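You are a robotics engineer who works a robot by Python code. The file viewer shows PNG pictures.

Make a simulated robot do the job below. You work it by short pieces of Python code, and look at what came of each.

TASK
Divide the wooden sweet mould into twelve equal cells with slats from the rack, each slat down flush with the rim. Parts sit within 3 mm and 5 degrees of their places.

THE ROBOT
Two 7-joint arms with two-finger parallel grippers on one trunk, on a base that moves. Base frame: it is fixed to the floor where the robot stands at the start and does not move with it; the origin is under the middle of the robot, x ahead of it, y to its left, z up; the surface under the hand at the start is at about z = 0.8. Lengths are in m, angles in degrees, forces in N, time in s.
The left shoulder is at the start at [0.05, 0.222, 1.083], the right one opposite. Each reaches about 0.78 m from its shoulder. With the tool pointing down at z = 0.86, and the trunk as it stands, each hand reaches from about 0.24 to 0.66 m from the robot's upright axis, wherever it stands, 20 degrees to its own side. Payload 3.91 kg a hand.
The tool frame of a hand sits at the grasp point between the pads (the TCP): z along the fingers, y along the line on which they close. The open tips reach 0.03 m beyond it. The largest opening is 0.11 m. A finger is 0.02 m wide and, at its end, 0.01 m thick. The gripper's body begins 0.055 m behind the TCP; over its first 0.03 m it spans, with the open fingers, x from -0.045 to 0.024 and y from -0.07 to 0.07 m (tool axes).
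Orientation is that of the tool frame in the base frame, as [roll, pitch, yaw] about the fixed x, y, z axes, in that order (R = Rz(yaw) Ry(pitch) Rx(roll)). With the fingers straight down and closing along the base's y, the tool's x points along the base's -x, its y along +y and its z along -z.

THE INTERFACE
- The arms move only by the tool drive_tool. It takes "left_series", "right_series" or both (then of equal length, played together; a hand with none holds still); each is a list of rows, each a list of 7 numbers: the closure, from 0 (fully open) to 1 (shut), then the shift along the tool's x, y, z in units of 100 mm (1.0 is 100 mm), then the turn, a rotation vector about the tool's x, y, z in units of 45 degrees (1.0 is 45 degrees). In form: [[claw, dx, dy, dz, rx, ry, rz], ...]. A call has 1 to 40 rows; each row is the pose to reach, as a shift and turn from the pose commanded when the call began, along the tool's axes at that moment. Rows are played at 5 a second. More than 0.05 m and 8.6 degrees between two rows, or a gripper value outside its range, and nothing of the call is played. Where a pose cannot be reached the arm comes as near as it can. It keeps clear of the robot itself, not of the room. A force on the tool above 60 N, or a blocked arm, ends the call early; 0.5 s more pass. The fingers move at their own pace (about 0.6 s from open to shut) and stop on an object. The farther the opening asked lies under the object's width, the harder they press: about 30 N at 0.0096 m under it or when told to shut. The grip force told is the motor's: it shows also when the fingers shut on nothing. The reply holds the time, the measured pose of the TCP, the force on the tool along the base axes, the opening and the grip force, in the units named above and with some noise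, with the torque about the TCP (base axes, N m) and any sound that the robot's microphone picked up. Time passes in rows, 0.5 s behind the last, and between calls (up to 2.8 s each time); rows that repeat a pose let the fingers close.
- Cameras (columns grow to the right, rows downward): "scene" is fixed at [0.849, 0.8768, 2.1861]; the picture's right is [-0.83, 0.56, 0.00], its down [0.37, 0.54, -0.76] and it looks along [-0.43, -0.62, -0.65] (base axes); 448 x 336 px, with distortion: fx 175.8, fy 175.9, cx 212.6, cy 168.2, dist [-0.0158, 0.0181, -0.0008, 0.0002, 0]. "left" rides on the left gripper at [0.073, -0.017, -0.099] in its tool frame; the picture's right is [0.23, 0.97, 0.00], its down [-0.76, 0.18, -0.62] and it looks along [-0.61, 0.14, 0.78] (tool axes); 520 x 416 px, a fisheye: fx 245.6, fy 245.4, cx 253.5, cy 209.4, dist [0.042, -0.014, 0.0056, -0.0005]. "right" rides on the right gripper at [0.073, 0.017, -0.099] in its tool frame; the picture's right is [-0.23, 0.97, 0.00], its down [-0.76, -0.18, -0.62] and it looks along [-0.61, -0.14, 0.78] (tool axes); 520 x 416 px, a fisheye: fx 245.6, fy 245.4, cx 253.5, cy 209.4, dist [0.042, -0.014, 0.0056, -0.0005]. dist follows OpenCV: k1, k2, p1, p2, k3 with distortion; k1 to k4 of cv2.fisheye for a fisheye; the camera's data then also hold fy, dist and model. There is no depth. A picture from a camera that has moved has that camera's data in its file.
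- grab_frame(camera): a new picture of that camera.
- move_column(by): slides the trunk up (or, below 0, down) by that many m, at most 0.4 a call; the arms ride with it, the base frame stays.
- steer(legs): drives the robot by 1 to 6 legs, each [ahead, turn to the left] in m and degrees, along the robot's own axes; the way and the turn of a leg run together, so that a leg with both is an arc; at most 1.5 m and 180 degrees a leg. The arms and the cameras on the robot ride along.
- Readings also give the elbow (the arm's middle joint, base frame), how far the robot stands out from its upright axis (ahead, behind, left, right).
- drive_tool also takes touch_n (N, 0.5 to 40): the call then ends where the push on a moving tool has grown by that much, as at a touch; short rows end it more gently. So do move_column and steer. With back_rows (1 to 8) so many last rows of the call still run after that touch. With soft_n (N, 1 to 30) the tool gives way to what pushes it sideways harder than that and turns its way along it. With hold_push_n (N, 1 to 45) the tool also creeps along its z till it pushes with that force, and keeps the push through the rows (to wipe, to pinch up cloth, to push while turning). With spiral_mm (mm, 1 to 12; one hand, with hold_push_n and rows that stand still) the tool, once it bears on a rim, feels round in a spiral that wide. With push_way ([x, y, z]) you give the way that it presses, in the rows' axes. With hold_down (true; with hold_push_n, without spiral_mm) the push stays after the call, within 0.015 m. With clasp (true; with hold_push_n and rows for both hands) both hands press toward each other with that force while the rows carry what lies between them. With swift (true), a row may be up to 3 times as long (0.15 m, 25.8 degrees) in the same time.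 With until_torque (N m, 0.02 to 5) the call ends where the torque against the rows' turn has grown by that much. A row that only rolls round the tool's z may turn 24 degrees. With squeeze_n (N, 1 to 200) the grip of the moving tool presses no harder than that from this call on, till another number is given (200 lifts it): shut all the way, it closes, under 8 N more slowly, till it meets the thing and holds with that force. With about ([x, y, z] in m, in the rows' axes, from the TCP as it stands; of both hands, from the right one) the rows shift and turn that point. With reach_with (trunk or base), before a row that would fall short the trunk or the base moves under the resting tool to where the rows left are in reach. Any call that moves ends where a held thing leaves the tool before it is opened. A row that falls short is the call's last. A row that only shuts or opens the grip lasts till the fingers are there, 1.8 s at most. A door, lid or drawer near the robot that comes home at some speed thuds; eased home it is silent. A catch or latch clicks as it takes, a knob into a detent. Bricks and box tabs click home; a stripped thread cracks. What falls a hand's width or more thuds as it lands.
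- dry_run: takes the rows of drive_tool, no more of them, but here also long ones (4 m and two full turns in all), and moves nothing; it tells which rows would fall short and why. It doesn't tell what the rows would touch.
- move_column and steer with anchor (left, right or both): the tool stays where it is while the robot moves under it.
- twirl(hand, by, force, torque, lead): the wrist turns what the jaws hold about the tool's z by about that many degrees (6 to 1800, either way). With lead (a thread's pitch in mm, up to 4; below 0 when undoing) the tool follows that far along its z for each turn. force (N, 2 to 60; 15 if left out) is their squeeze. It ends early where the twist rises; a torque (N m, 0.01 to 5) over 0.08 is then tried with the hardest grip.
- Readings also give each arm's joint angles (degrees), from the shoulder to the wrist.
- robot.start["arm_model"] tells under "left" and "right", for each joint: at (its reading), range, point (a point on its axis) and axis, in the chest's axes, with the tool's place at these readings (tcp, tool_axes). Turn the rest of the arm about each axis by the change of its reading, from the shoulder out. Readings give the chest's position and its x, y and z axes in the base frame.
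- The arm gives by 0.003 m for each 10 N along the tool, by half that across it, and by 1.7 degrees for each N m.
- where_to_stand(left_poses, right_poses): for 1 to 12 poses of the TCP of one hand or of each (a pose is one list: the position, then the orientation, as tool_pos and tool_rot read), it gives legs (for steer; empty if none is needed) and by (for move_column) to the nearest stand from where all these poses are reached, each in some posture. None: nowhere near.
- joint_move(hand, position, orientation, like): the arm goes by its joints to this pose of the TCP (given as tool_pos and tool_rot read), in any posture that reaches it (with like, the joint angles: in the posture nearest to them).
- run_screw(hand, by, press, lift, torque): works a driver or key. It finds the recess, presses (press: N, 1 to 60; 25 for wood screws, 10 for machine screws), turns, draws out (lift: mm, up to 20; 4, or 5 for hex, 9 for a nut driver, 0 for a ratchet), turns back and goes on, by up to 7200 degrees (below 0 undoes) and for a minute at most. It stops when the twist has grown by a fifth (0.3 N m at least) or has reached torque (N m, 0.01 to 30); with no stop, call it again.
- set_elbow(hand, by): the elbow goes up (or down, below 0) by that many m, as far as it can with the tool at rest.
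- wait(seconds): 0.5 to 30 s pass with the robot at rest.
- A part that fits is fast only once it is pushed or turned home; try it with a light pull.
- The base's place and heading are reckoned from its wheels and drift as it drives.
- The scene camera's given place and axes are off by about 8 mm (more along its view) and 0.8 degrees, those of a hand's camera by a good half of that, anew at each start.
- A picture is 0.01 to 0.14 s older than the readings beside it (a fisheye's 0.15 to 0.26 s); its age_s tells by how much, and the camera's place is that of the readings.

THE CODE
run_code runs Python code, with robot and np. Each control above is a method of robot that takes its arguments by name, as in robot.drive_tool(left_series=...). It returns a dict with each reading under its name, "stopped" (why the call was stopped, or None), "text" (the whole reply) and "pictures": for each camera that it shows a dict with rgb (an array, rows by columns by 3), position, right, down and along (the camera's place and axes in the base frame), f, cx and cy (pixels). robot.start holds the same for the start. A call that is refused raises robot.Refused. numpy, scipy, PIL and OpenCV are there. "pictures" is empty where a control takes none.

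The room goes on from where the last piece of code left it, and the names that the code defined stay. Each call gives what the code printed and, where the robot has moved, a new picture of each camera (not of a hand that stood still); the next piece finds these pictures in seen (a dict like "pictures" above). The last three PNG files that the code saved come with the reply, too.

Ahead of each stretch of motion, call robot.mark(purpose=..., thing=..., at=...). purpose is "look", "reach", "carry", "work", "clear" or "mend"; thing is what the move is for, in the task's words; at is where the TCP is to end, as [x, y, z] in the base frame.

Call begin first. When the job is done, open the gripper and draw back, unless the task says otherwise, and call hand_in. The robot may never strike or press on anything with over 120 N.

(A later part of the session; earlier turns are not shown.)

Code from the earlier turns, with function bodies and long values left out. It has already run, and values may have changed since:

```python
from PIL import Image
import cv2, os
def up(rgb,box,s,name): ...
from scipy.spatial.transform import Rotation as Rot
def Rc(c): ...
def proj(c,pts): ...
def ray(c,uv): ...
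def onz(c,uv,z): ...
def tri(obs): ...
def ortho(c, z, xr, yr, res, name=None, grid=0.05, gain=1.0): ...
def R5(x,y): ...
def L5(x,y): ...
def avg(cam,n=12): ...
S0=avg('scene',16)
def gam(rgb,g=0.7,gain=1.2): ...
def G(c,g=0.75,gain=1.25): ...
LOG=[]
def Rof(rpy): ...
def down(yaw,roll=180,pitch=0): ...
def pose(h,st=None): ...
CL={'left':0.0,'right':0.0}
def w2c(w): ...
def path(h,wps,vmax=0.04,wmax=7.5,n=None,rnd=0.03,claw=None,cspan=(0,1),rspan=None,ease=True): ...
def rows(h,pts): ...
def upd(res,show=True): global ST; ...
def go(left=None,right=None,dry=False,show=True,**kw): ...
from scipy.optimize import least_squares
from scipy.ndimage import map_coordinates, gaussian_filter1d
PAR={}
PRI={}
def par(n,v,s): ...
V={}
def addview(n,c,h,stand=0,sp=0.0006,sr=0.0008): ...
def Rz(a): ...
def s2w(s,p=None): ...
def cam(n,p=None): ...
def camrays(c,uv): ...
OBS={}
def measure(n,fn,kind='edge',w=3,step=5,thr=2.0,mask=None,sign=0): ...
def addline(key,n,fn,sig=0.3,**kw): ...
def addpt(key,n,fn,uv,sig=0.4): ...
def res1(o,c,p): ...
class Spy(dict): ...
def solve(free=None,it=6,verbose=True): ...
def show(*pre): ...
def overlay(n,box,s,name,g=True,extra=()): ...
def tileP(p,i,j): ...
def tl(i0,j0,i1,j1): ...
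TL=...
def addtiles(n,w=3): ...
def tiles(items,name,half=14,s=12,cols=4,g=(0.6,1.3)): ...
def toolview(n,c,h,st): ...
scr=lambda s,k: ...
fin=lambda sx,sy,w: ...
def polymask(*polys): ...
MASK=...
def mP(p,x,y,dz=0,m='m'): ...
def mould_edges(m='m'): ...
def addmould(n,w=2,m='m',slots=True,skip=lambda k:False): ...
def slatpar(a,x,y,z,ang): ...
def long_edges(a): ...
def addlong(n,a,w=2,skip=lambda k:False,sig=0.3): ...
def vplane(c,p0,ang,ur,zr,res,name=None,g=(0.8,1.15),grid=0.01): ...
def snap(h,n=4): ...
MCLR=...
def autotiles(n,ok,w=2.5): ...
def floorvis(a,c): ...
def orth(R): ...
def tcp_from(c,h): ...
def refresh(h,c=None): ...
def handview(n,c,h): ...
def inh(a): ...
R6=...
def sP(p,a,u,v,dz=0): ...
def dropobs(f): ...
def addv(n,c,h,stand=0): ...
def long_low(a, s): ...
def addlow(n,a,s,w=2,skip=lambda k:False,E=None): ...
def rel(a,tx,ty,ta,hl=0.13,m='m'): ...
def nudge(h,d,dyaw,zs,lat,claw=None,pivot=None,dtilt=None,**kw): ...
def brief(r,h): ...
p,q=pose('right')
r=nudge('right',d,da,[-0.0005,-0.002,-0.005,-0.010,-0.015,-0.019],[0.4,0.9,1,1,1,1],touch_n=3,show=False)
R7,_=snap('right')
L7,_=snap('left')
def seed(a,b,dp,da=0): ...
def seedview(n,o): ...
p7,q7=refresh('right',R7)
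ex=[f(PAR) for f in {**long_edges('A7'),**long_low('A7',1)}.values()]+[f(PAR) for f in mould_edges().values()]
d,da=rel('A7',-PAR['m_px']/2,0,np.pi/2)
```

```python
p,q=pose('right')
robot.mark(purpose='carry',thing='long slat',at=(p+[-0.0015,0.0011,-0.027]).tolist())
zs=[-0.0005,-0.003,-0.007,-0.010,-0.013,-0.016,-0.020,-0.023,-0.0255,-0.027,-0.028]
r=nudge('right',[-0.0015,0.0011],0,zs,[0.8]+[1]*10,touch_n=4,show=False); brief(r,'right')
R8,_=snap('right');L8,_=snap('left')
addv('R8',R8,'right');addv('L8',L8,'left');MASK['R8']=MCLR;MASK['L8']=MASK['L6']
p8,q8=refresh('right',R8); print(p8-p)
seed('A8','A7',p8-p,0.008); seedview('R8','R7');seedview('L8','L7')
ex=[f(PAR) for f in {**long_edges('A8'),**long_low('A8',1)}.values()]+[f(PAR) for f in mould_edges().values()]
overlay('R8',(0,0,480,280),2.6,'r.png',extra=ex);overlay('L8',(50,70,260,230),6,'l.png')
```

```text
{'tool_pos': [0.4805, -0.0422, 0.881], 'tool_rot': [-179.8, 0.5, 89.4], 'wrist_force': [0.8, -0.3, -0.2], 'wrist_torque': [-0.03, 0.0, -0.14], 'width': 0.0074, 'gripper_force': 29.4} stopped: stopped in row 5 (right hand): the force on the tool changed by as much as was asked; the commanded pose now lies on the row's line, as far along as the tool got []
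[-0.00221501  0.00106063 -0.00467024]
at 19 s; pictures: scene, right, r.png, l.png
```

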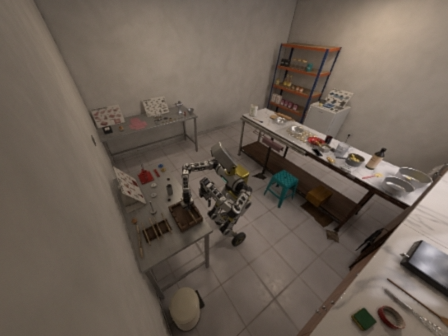

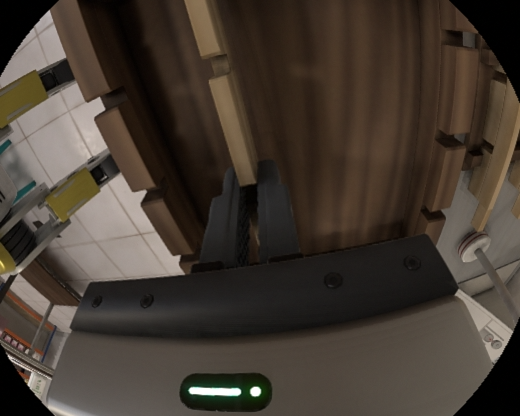

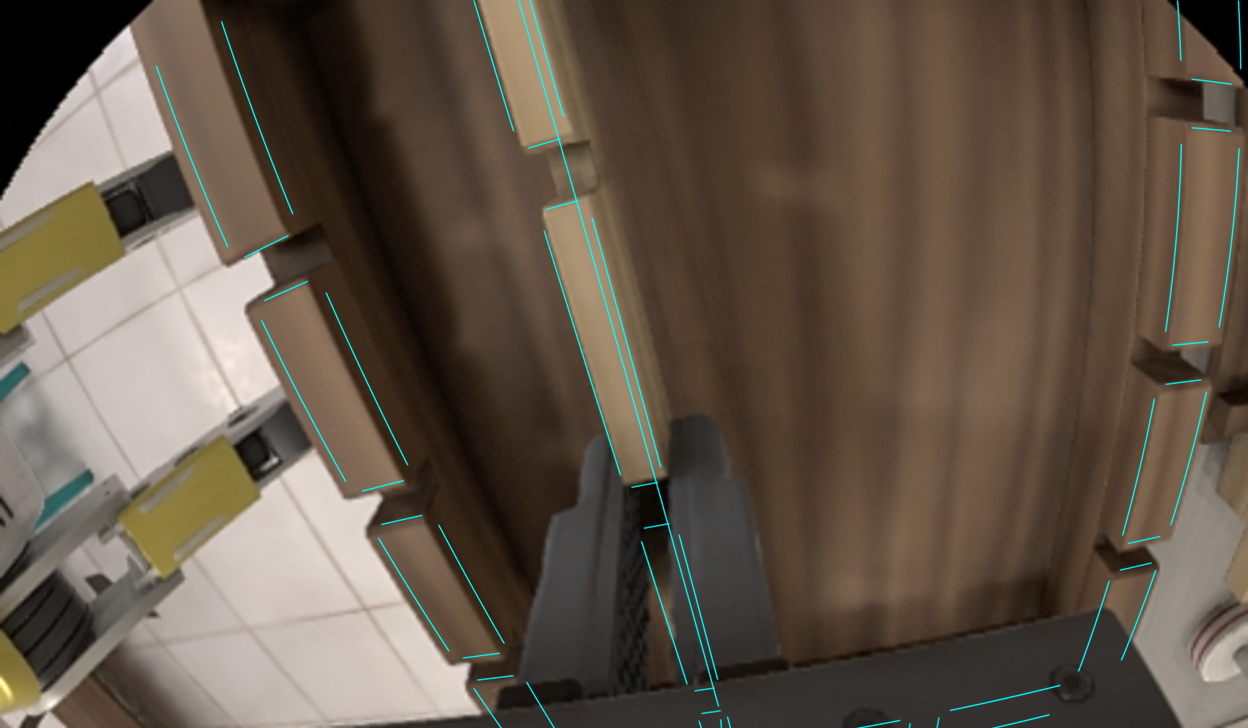

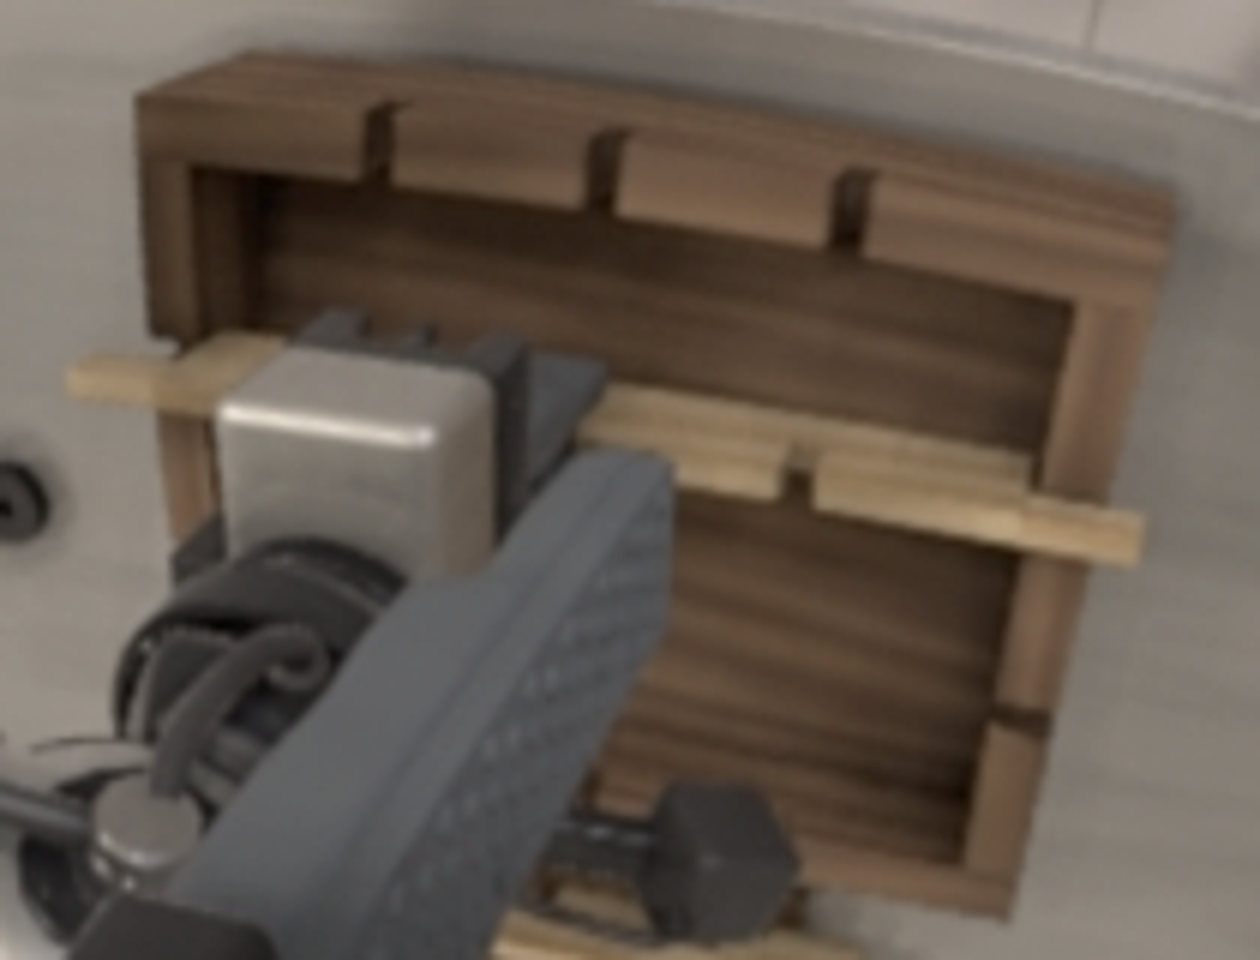

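```python
for n,l in (('R6','L6'),('R7','L7'),('R8','L8')):
    print(n,np.round(cam(n)['position'],4),proj(cam(l),cam(n)['position']))
L8b,_=snap('left',2);R8b,_=snap('right',2)
a=np.hstack([gam(x['rgb'])[90:260,50:260] for x in (L7,L8,L8b)]); Image.fromarray(a).resize((a.shape[1]*2,a.shape[0]*2),Image.BICUBIC).save('s.png')
TL['L8']=TL['L0'];addtiles('L8',2.5)
PAR['R8_px']+=0.0012; PAR['A8_x']+=0.0012
MASK['L8']=MASK['L0']|polymask([(92,128),(100,119),(152,127),(152,146),(135,175),(60,240),(66,180),(82,140)],[(135,198),(180,198),(188,235),(135,250)])
for w in (3,2,1.5,1.2):
    addlong('R8','A8',w,skip=lambda k:k[0]=='end' or (k[0]=='side' and k[2]<2) or (k[0]=='n' and k[2]<0))
    addlong('L8','A8',w,skip=lambda k:(k[0]=='side' and k[1]==1))
    addlow('L8','A8',1,w,skip=lambda k:k in (('bend',1,-1),))
    addmould('R8',w,skip=lambda k:k[0] in('Y','sY'))
    addmould('L8',min(w,2),skip=lambda k:(k[0] in('Y',) and k[3]==1) or (k[0]=='sY' and k[3]<0) or (k[0]=='X' and k[1]==1))
    solve(verbose=w<1.3,it=4)
show('A8','m_','R8','L8')
d,da=rel('A8',-PAR['m_px']/2,0,np.pi/2)
overlay('R8',(0,0,480,280),2.6,'r.png');overlay('L8',(50,70,260,230),6,'l.png')
```

```text
R6 [0.4994 0.0382 1.0001] [[164.13645792 217.13345207]]
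R7 [0.5022 0.0305 0.9828] [[162.08529377 208.20583198]]
R8 [0.4991 0.0325 0.9776] [[164.85347077 203.71432236]]
R0 225 mad 0.15; L6 202 mad 0.14; L7 201 mad 0.14; R8 145 mad 0.15; R6 130 mad 0.16; R2 137 mad 0.14; R3 153 mad 0.12; tL0 14 mad 0.35; tR1 6 mad 0.25; R7 127 mad 0.13; L8 200 mad 0.14; tR0 14 mad 0.18; R1 241 mad 0.15; L0 197 mad 0.14; 
m_x=0.5137(0.0005), m_y=-0.0357(0.0004), m_a=-0.0174(0.0012), m_z=0.8569(0.0010), m_ix=0.0904(0.0002), m_iy=0.1203(0.0002), m_w=0.0182(0.0001), m_px=0.0657(0.0003), m_py=0.0618(0.0001), m_sw=0.0053(0.0001), R8_px=0.0009(0.0005), R8_rx=0.0019(0.0010), R8_py=-0.0004(0.0004), R8_ry=0.0005(0.0011), R8_pz=-0.0008(0.0005), R8_rz=-0.0006(0.0009), L8_px=-0.0004(0.0005), L8_rx=0.0006(0.0010), L8_py=0.0007(0.0005), L8_ry=-0.0004(0.0009), L8_pz=-0.0007(0.0005), L8_rz=-0.0004(0.0009), A8_x=0.4806(0.0005), A8_y=-0.0352(0.0004), A8_z=0.8753(0.0009), A8_a=1.5515(0.0016), A8_t=-0.0385(0.0026), A8_l=0.0018(0.0035)
A8 offset mm [-0.28 -0.05 18.38] yaw deg -0.11 (-0.25 mm at end) tilt deg -2.20
at 19 s; pictures: s.png, r.png, l.png
```

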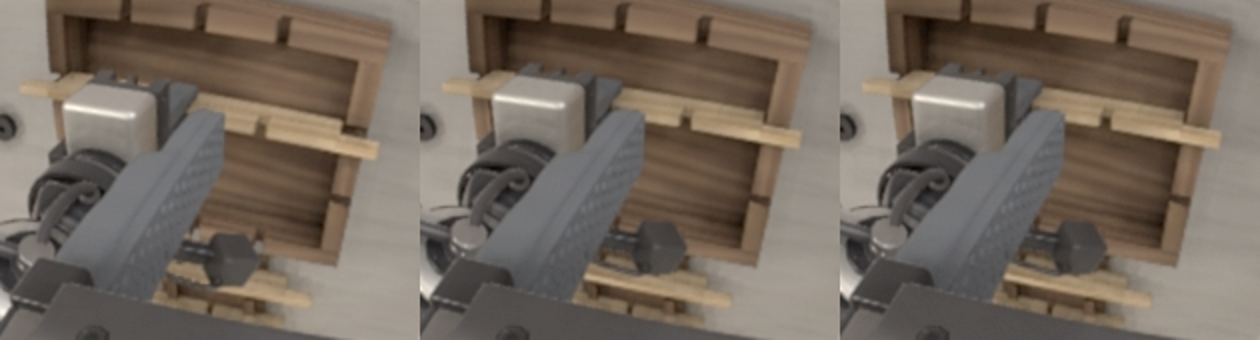

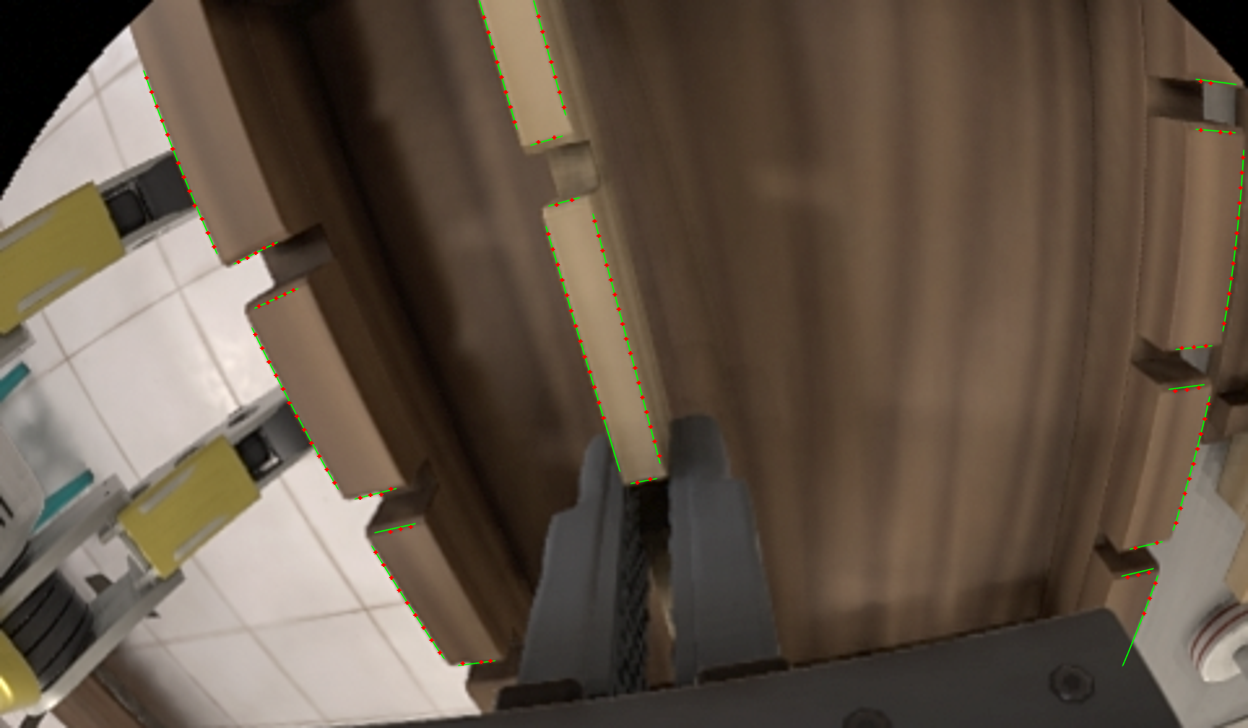

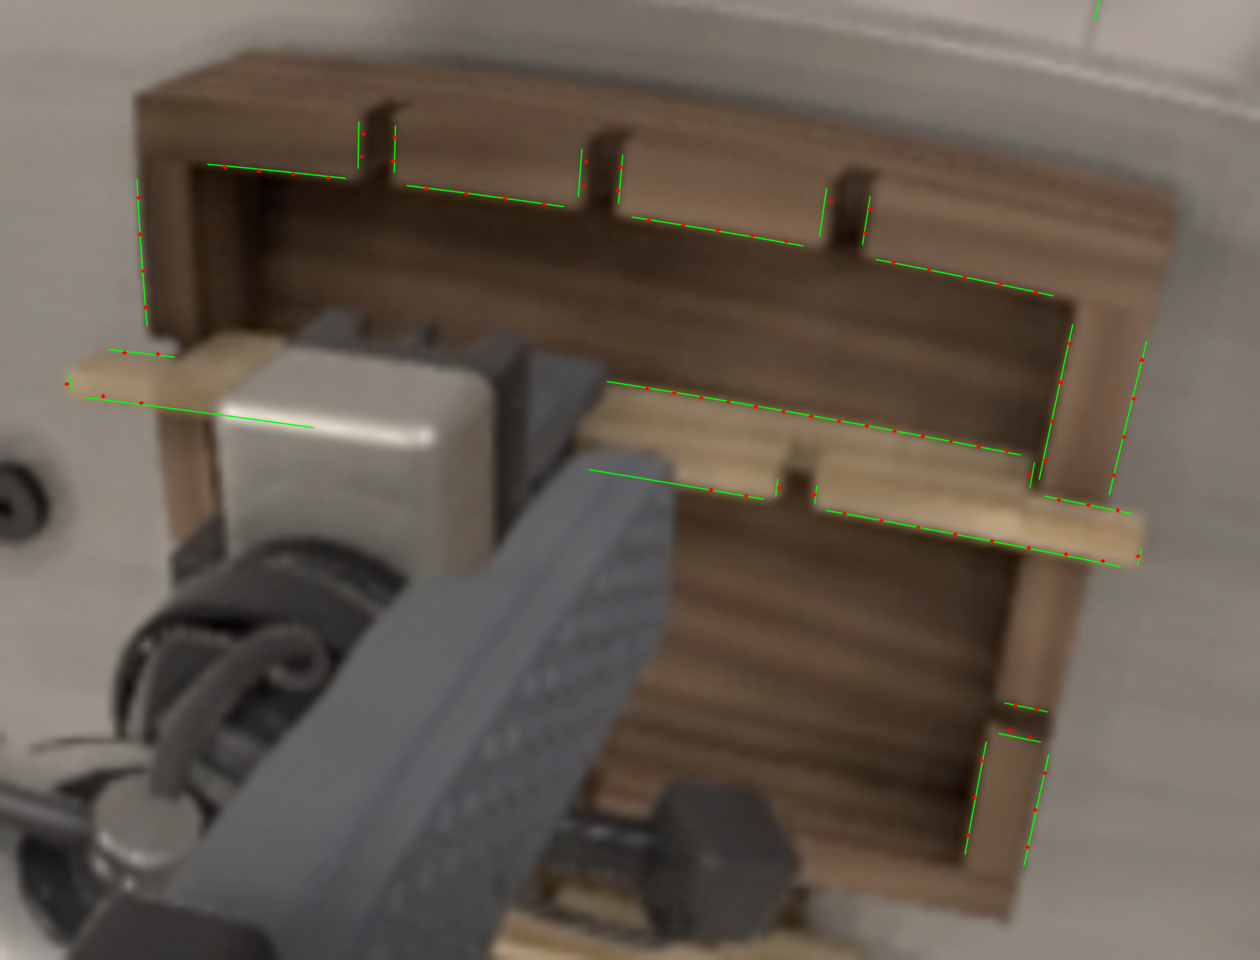

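```python
for h in ('left','right'):
    g=robot.grab_frame(camera=h); print(h,g['taken'],g['pictures'][h]['age_s'],g['text'])
print([l['time'] for l in LOG])
r=upd(robot.wait(seconds=0.5),False); brief(r,'right'); print(r['time'])
R9,_=snap('right');L9,_=snap('left'); print(R9['age_s'],L9['age_s'],tcp_from(R9,'right')[0],tcp_from(R8,'right')[0])
a=np.hstack([gam(x['rgb'])[90:260,50:260] for x in (L8,L9)]); Image.fromarray(a).resize((a.shape[1]*3,a.shape[0]*3),Image.BICUBIC).save('l.png')
a=np.hstack([gam(x['rgb'])[0:280,30:330] for x in (R8,R9)]); Image.fromarray(a).resize((a.shape[1]*2,a.shape[0]*2),Image.BICUBIC).save('r.png')
print(np.abs(L8['rgb'].astype(float)-L9['rgb']).mean(),np.abs(R8['rgb'].astype(float)-R9['rgb']).mean())
```

```text
left  0.24 taken
right  0.196 taken
[3.5, 5.7, 7.2, 9.6, 10.7, 15.6, 17.1, 18.6]
{'tool_pos': [0.4804, -0.0423, 0.8813], 'tool_rot': [-179.8, 0.1, 89.3], 'wrist_force': [0.1, 0.1, 1.0], 'wrist_torque': [-0.08, -0.01, 0.0], 'width': 0.0074, 'gripper_force': 29.7} stopped: None []
19.1
0.206 0.25 [ 0.48023304 -0.04217127  0.88116159] [ 0.47987515 -0.04165051  0.88101503]
2.156280818540434 2.2345999753451675
at 19 s; pictures: scene, l.png, r.png
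```

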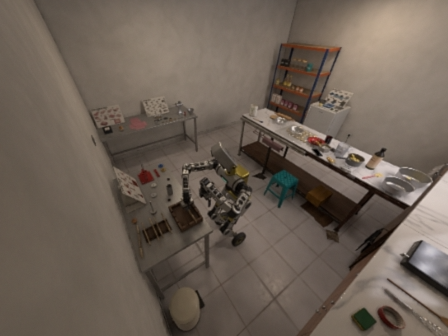

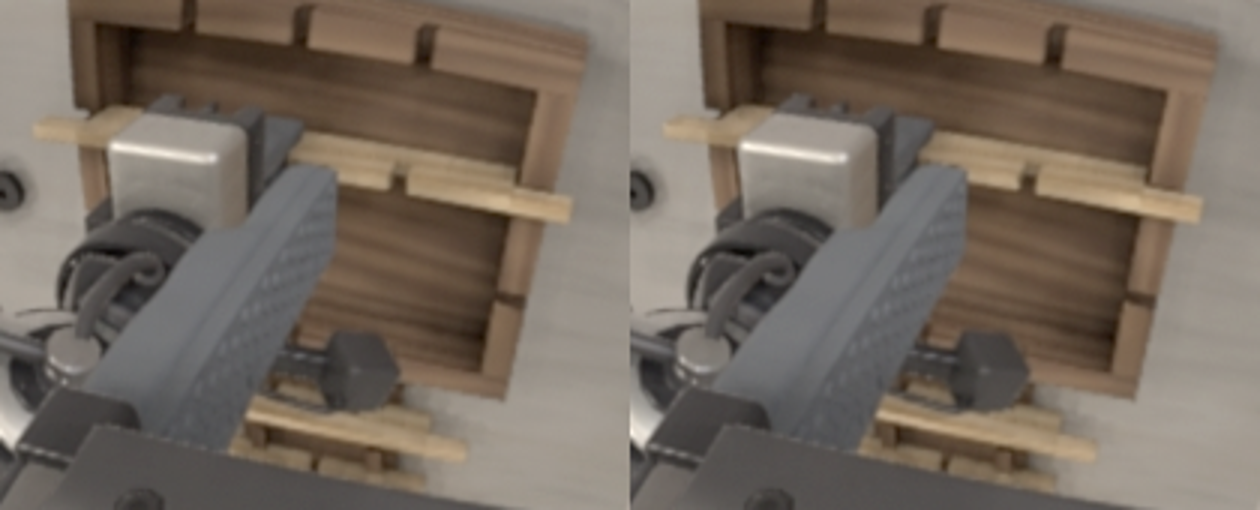

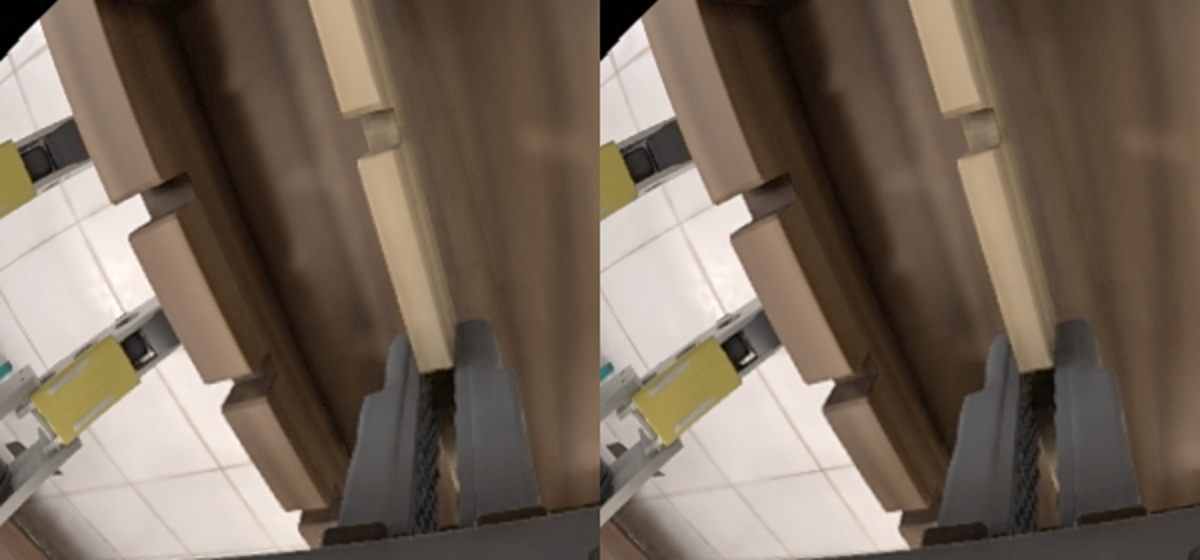

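```python
p,q=refresh('right',R9)
robot.mark(purpose='carry',thing='long slat',at=(p+[0,0.0015,-0.018]).tolist())
zs=[0.0005,0.0005,-0.0015,-0.004,-0.007,-0.010,-0.013,-0.0155,-0.0175,-0.019,-0.020]
r=nudge('right',[0.0001,0.0016],0,zs,[0.7]+[1]*10,touch_n=7,show=False); brief(r,'right')
R10,_=snap('right');L10,_=snap('left')
addv('R10',R10,'right');addv('L10',L10,'left');MASK['R10']=MCLR;MASK['L10']=MASK['L0']
p10,q10=refresh('right',R10); print(p10-p)
seed('A10','A8',p10-p,0); PAR['A10_t']=0; PRI['A10_t']=(0,0.03); seedview('R10','R8');seedview('L10','L8')
ex=[f(PAR) for f in {**long_edges('A10'),**long_low('A10',1)}.values()]+[f(PAR) for f in mould_edges().values()]
overlay('R10',(0,0,480,280),2.6,'r.png',extra=ex);overlay('L10',(50,70,260,230),6,'l.png',extra=ex);overlay('L10',(50,70,260,230),6,'s.png')
```

```text
{'tool_pos': [0.4809, -0.0406, 0.8631], 'tool_rot': [-179.9, -0.7, 89.2], 'wrist_force': [1.3, 0.5, 5.5], 'wrist_torque': [0.31, -0.01, -0.01], 'width': 0.0074, 'gripper_force': 30.2} stopped: None []
[-0.00033238  0.00215111 -0.01807857]
at 22 s; pictures: scene, right, r.png, l.png, s.png
```

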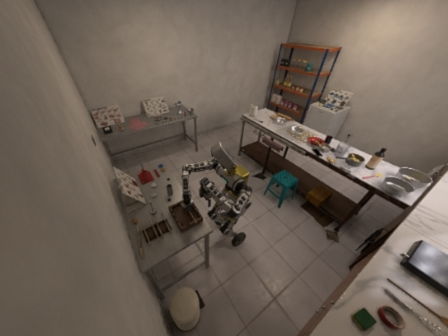

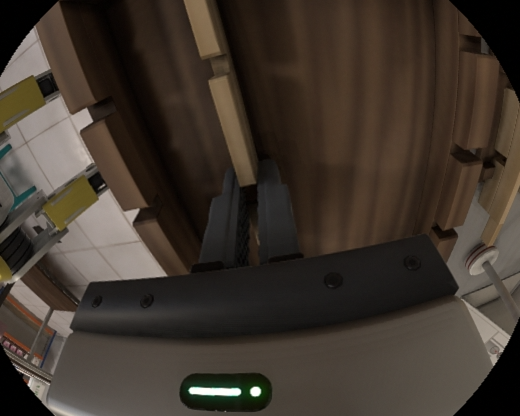

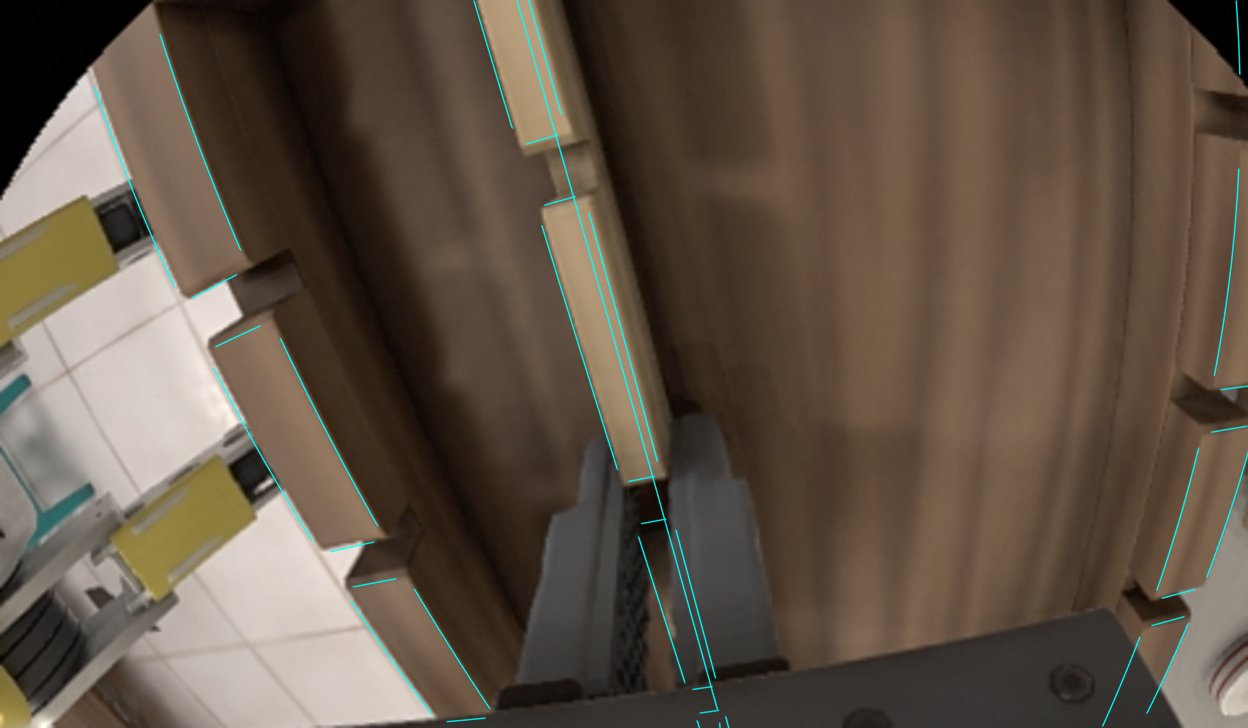

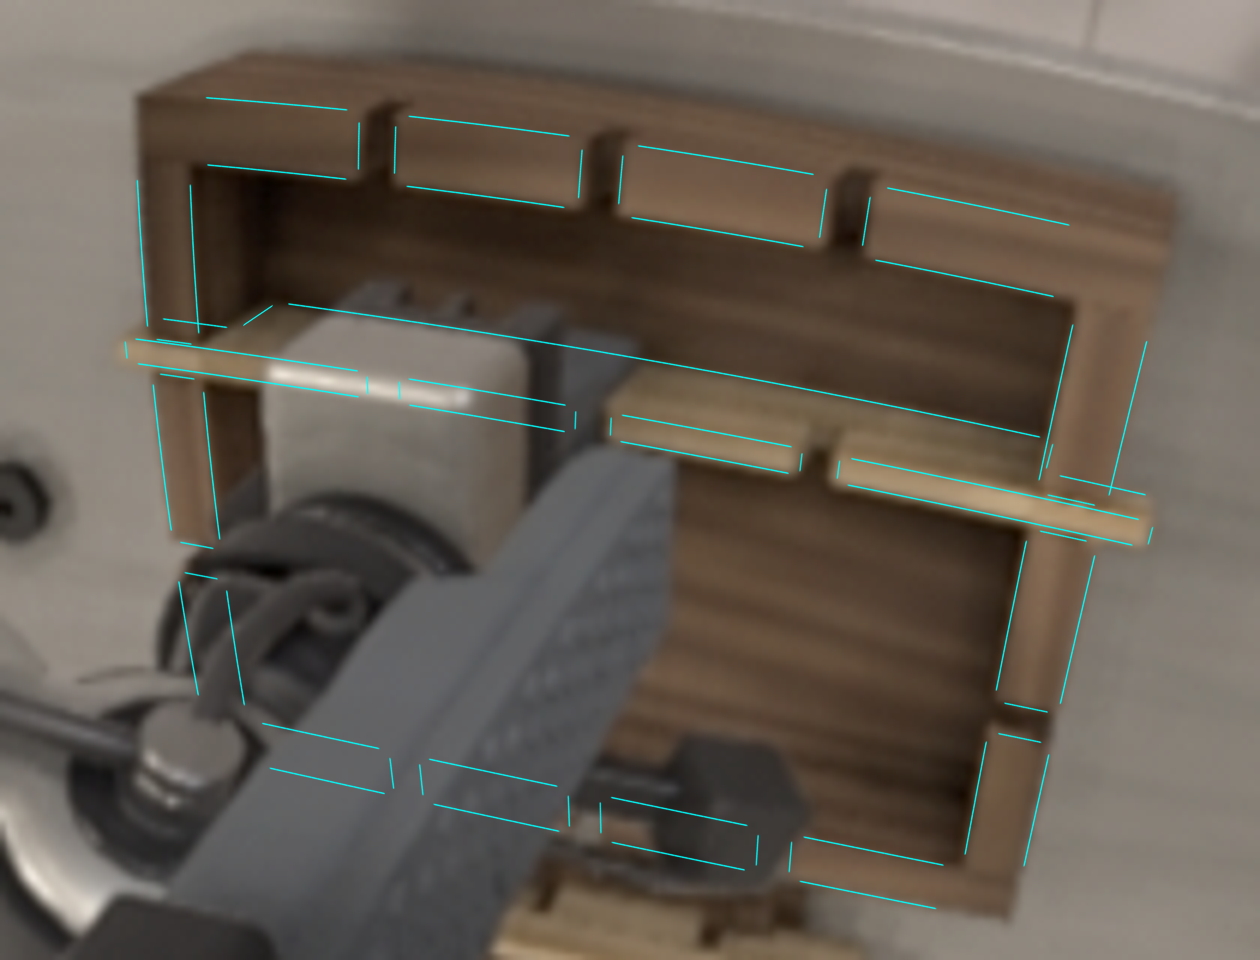

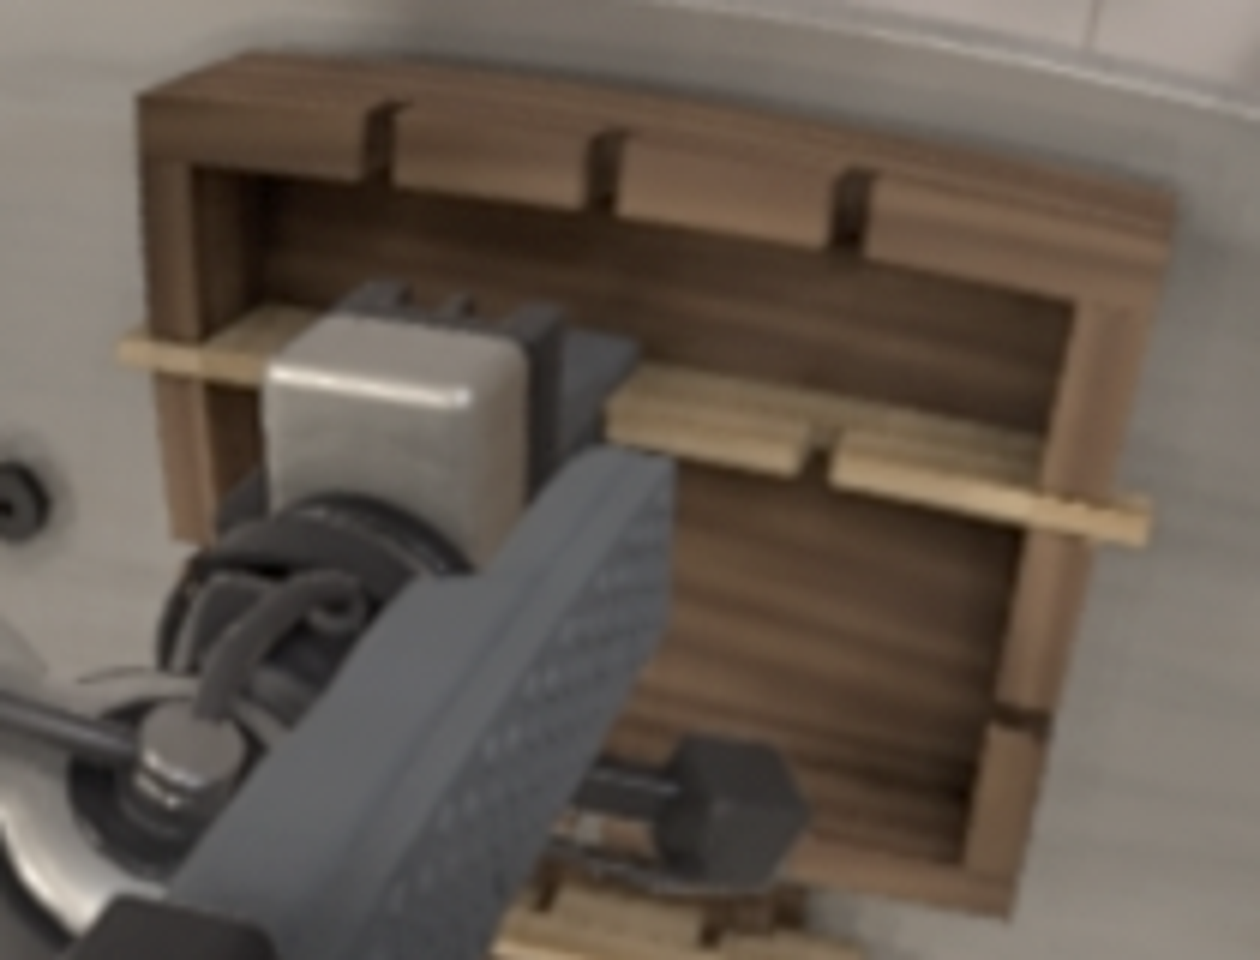

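```python
up(gam(R6['rgb'],0.8,1.0),(0,40,170,330),4,'r.png')
def sym(c,uL,uR):
    # left point (x,y,z), right point (x,-y,z)
    f=lambda p:np.r_[proj(c,p)[0]-uL,proj(c,p*[1,-1,1])[0]-uR]
    s=least_squares(f,np.array([0.1,0.1,0.55])); return np.round(s.x,3),np.round(s.fun,1)
c=cam('R6')
print(sym(c,np.array([108,165])/2.3,np.array([245,435])/2.3)); print(sym(c,np.array([130,222])/2.3,np.array([215,382])/2.3))
print(sym(c,np.array([30,328])/2.3,np.array([88,420])/2.3))
S2=avg('scene',8)
im=np.array(Image.fromarray(gam(S2['rgb'])).crop((170,130,280,260)).resize((990,1170),Image.BICUBIC))
f=lambda uv:(((uv-[170,130])+.5)*9-.5).astype(np.int32)
for z,col in ((0.8,(0,255,0)),):
    for rad in (0.15,0.2):
        a=np.linspace(0,2*np.pi,60); cv2.polylines(im,[f(proj(S2,np.stack([rad*np.cos(a),rad*np.sin(a),a*0+z],1)))],False,col,1,cv2.LINE_AA)
cv2.polylines(im,[f(proj(S2,np.array([[0,0,0],[0,0,.4],[0,0,.8],[0,0,1.2]])))],False,(255,0,0),1)
Image.fromarray(im).save('s.png')
```

```text
(array([0.1  , 0.148, 0.573]), array([-0.9,  0.4,  1. , -0.6]))
(array([0.068, 0.094, 0.539]), array([ 0., -0., -0.,  0.]))
(array([-0.111,  0.063,  0.577]), array([ 0.2, -0.1, -0.2,  0.1]))
at 22 s; pictures: r.png, s.png
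```

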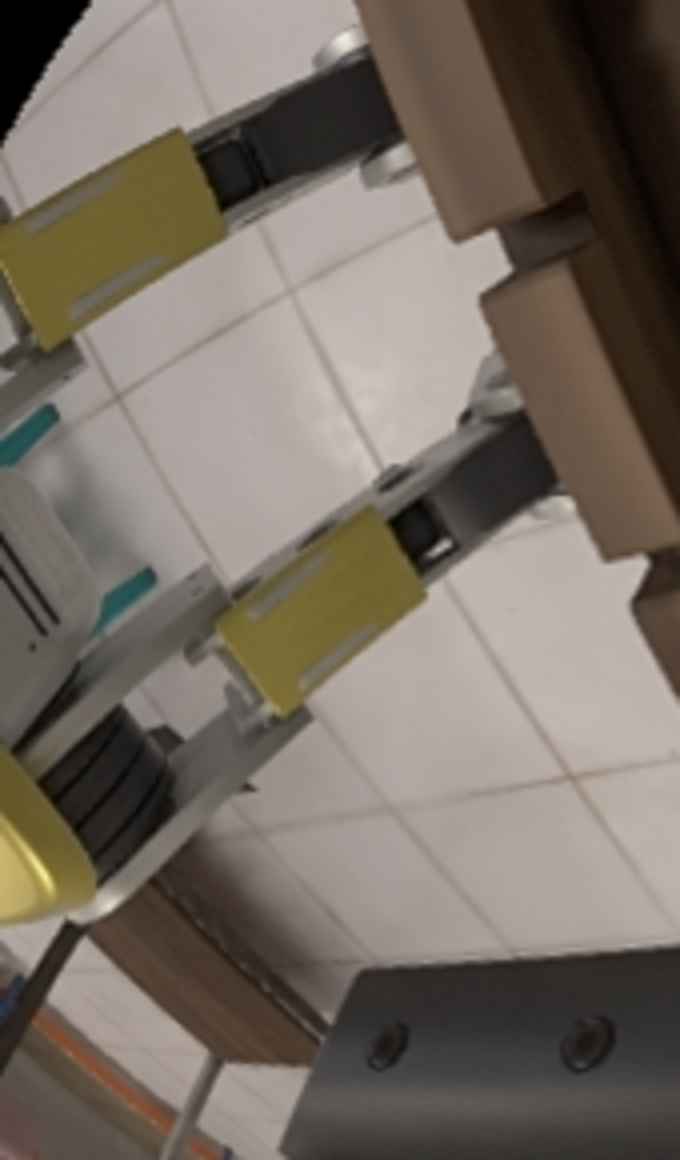

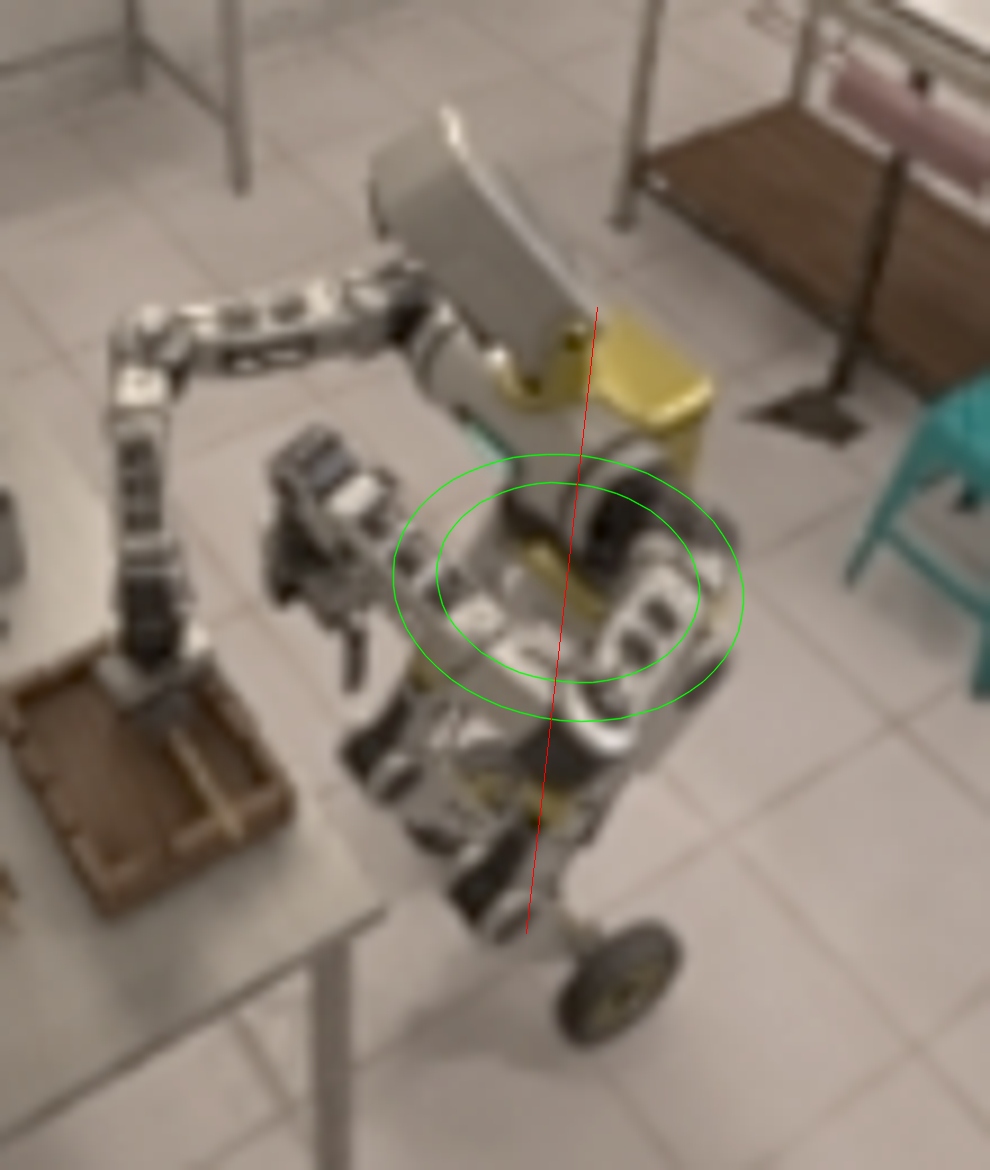

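```python
c=cam('R6')
for uv,y in (((23.75,262.5),-0.16),((25,190),-0.06),((10,232),-0.1)):
    d=ray(c,uv); print(np.round(c['position']+d*(y-c['position'][1])/d[1],3))
# scene camera fit
def scam(x,c0=S0):
    c=dict(c0);R=orth(Rc(c0))@cv2.Rodrigues(np.array(x[3:6]))[0]; c['position']=c0['position']+x[:3]; c['right'],c['down'],c['along']=R.T; return c
def S13(x,y): return np.array([120+(x+.5)/13-.5,195+(y+.5)/13-.5])
xs=np.zeros(6); lines=[(i,j+.1,i,j+.9) for i in (0,-1,-2) for j in (1,)]+[(-1,-2.8,-1,-1.5),(0,-2.9,0,-2.5),(-2,1,-2,2.5),(-1,1,-1,2.5),(0,1,0,2.5),(-2.5,1,-.6,1),(-2.5,2,.5,2),(-1.3,-2,-.5,-2),(-1.3,-3,-.3,-3),(-1.3,-4,.5,-4),(-2.2,0,-1.7,0)]
def rawmeasure(c,P0,P1,w,kind='valley'):
    V['_']=None
    im=c['rgb'].astype(float).mean(2); out=[]; ds=np.arange(-w-2,w+2.01,0.25)
    n=max(2,int(np.linalg.norm(np.diff(proj(c,[P0,P1]),axis=0))/5))
    for i in range(n):
        q=proj(c,P0+np.outer((i+np.linspace(.1,.9,5))/n,P1-P0)); d=q[-1]-q[0];d/=np.linalg.norm(d);nr=np.array([-d[1],d[0]])
        pts=q[:,None]+ds[None,:,None]*nr; pr=map_coordinates(im,[pts[...,1],pts[...,0]],order=1).mean(0)
        g=gaussian_filter1d(pr,3,order=2,mode='nearest')*16 if kind=='valley' else np.abs(gaussian_filter1d(pr,2,order=1,mode='nearest')*4)
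        j=np.argmax(np.where(abs(ds)<=w,g,-9))
        if g[j]>0.7 and abs(ds[j])<w: out.append((P0+(i+.5)/n*(P1-P0),q[2]+ds[j]*nr,nr))
    del V['_']; return out
ox,oy=0.1086,0.1385
pts=[(mP(PAR,ox,-oy),S13(632,158)),(mP(PAR,-ox,-oy),S13(900,35)),(mP(PAR,ox,oy,-0.057),S13(805,490))]
for w in (3,2,1.5):
    M=sum([rawmeasure(scam(xs),*tl(*t)(PAR),w) for t in lines],[])
    for f in ([lambda:(mP(PAR,-.08,-oy),mP(PAR,.08,-oy)),lambda:(mP(PAR,-.08,oy,-.057),mP(PAR,.08,oy,-.057)),lambda:(mP(PAR,ox,-.12),mP(PAR,ox,.1))]):
        M+=rawmeasure(scam(xs),*f(),w,'edge')*2
    def fr(x):
        c=scam(x); return np.r_[[(proj(c,P)[0]-uv)@nr for P,uv,nr in M],x[:3]/0.01*.3,x[3:]/0.014*.3]
    s=least_squares(fr,xs,loss='soft_l1',f_scale=0.3); xs=s.x; print(len(M),np.round(xs,4),np.median(abs(s.fun)))
SC=scam(xs); SCg=dict(SC);SCg['rgb']=gam(S0['rgb'])
ortho(SCg,0.835,(0.38,1.1),(-0.45,0.3),0.0007,'s.png',0.05)
ortho(G(cam('L0')),0.0,(0.8,1.3),(0.7,1.4),0.001,'l.png',0.05)
ortho(G(cam('R0')),0.0,(0.6,1.4),(-2.4,1.4),0.003,'r.png',0.2)
```

```text
[-0.081 -0.16   0.771]
[-0.159 -0.06   0.595]
[-0.126 -0.1    0.725]
104 [-0.006   0.0067  0.0077  0.0036  0.0062 -0.0051] 0.1527762202878979
128 [-0.0044  0.0078  0.0088  0.0044  0.0067 -0.0055] 0.12096673455272214
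129 [-0.0053  0.0086  0.0097  0.0042  0.006  -0.0056] 0.230143313514905
at 22 s; pictures: s.png, l.png, r.png
```

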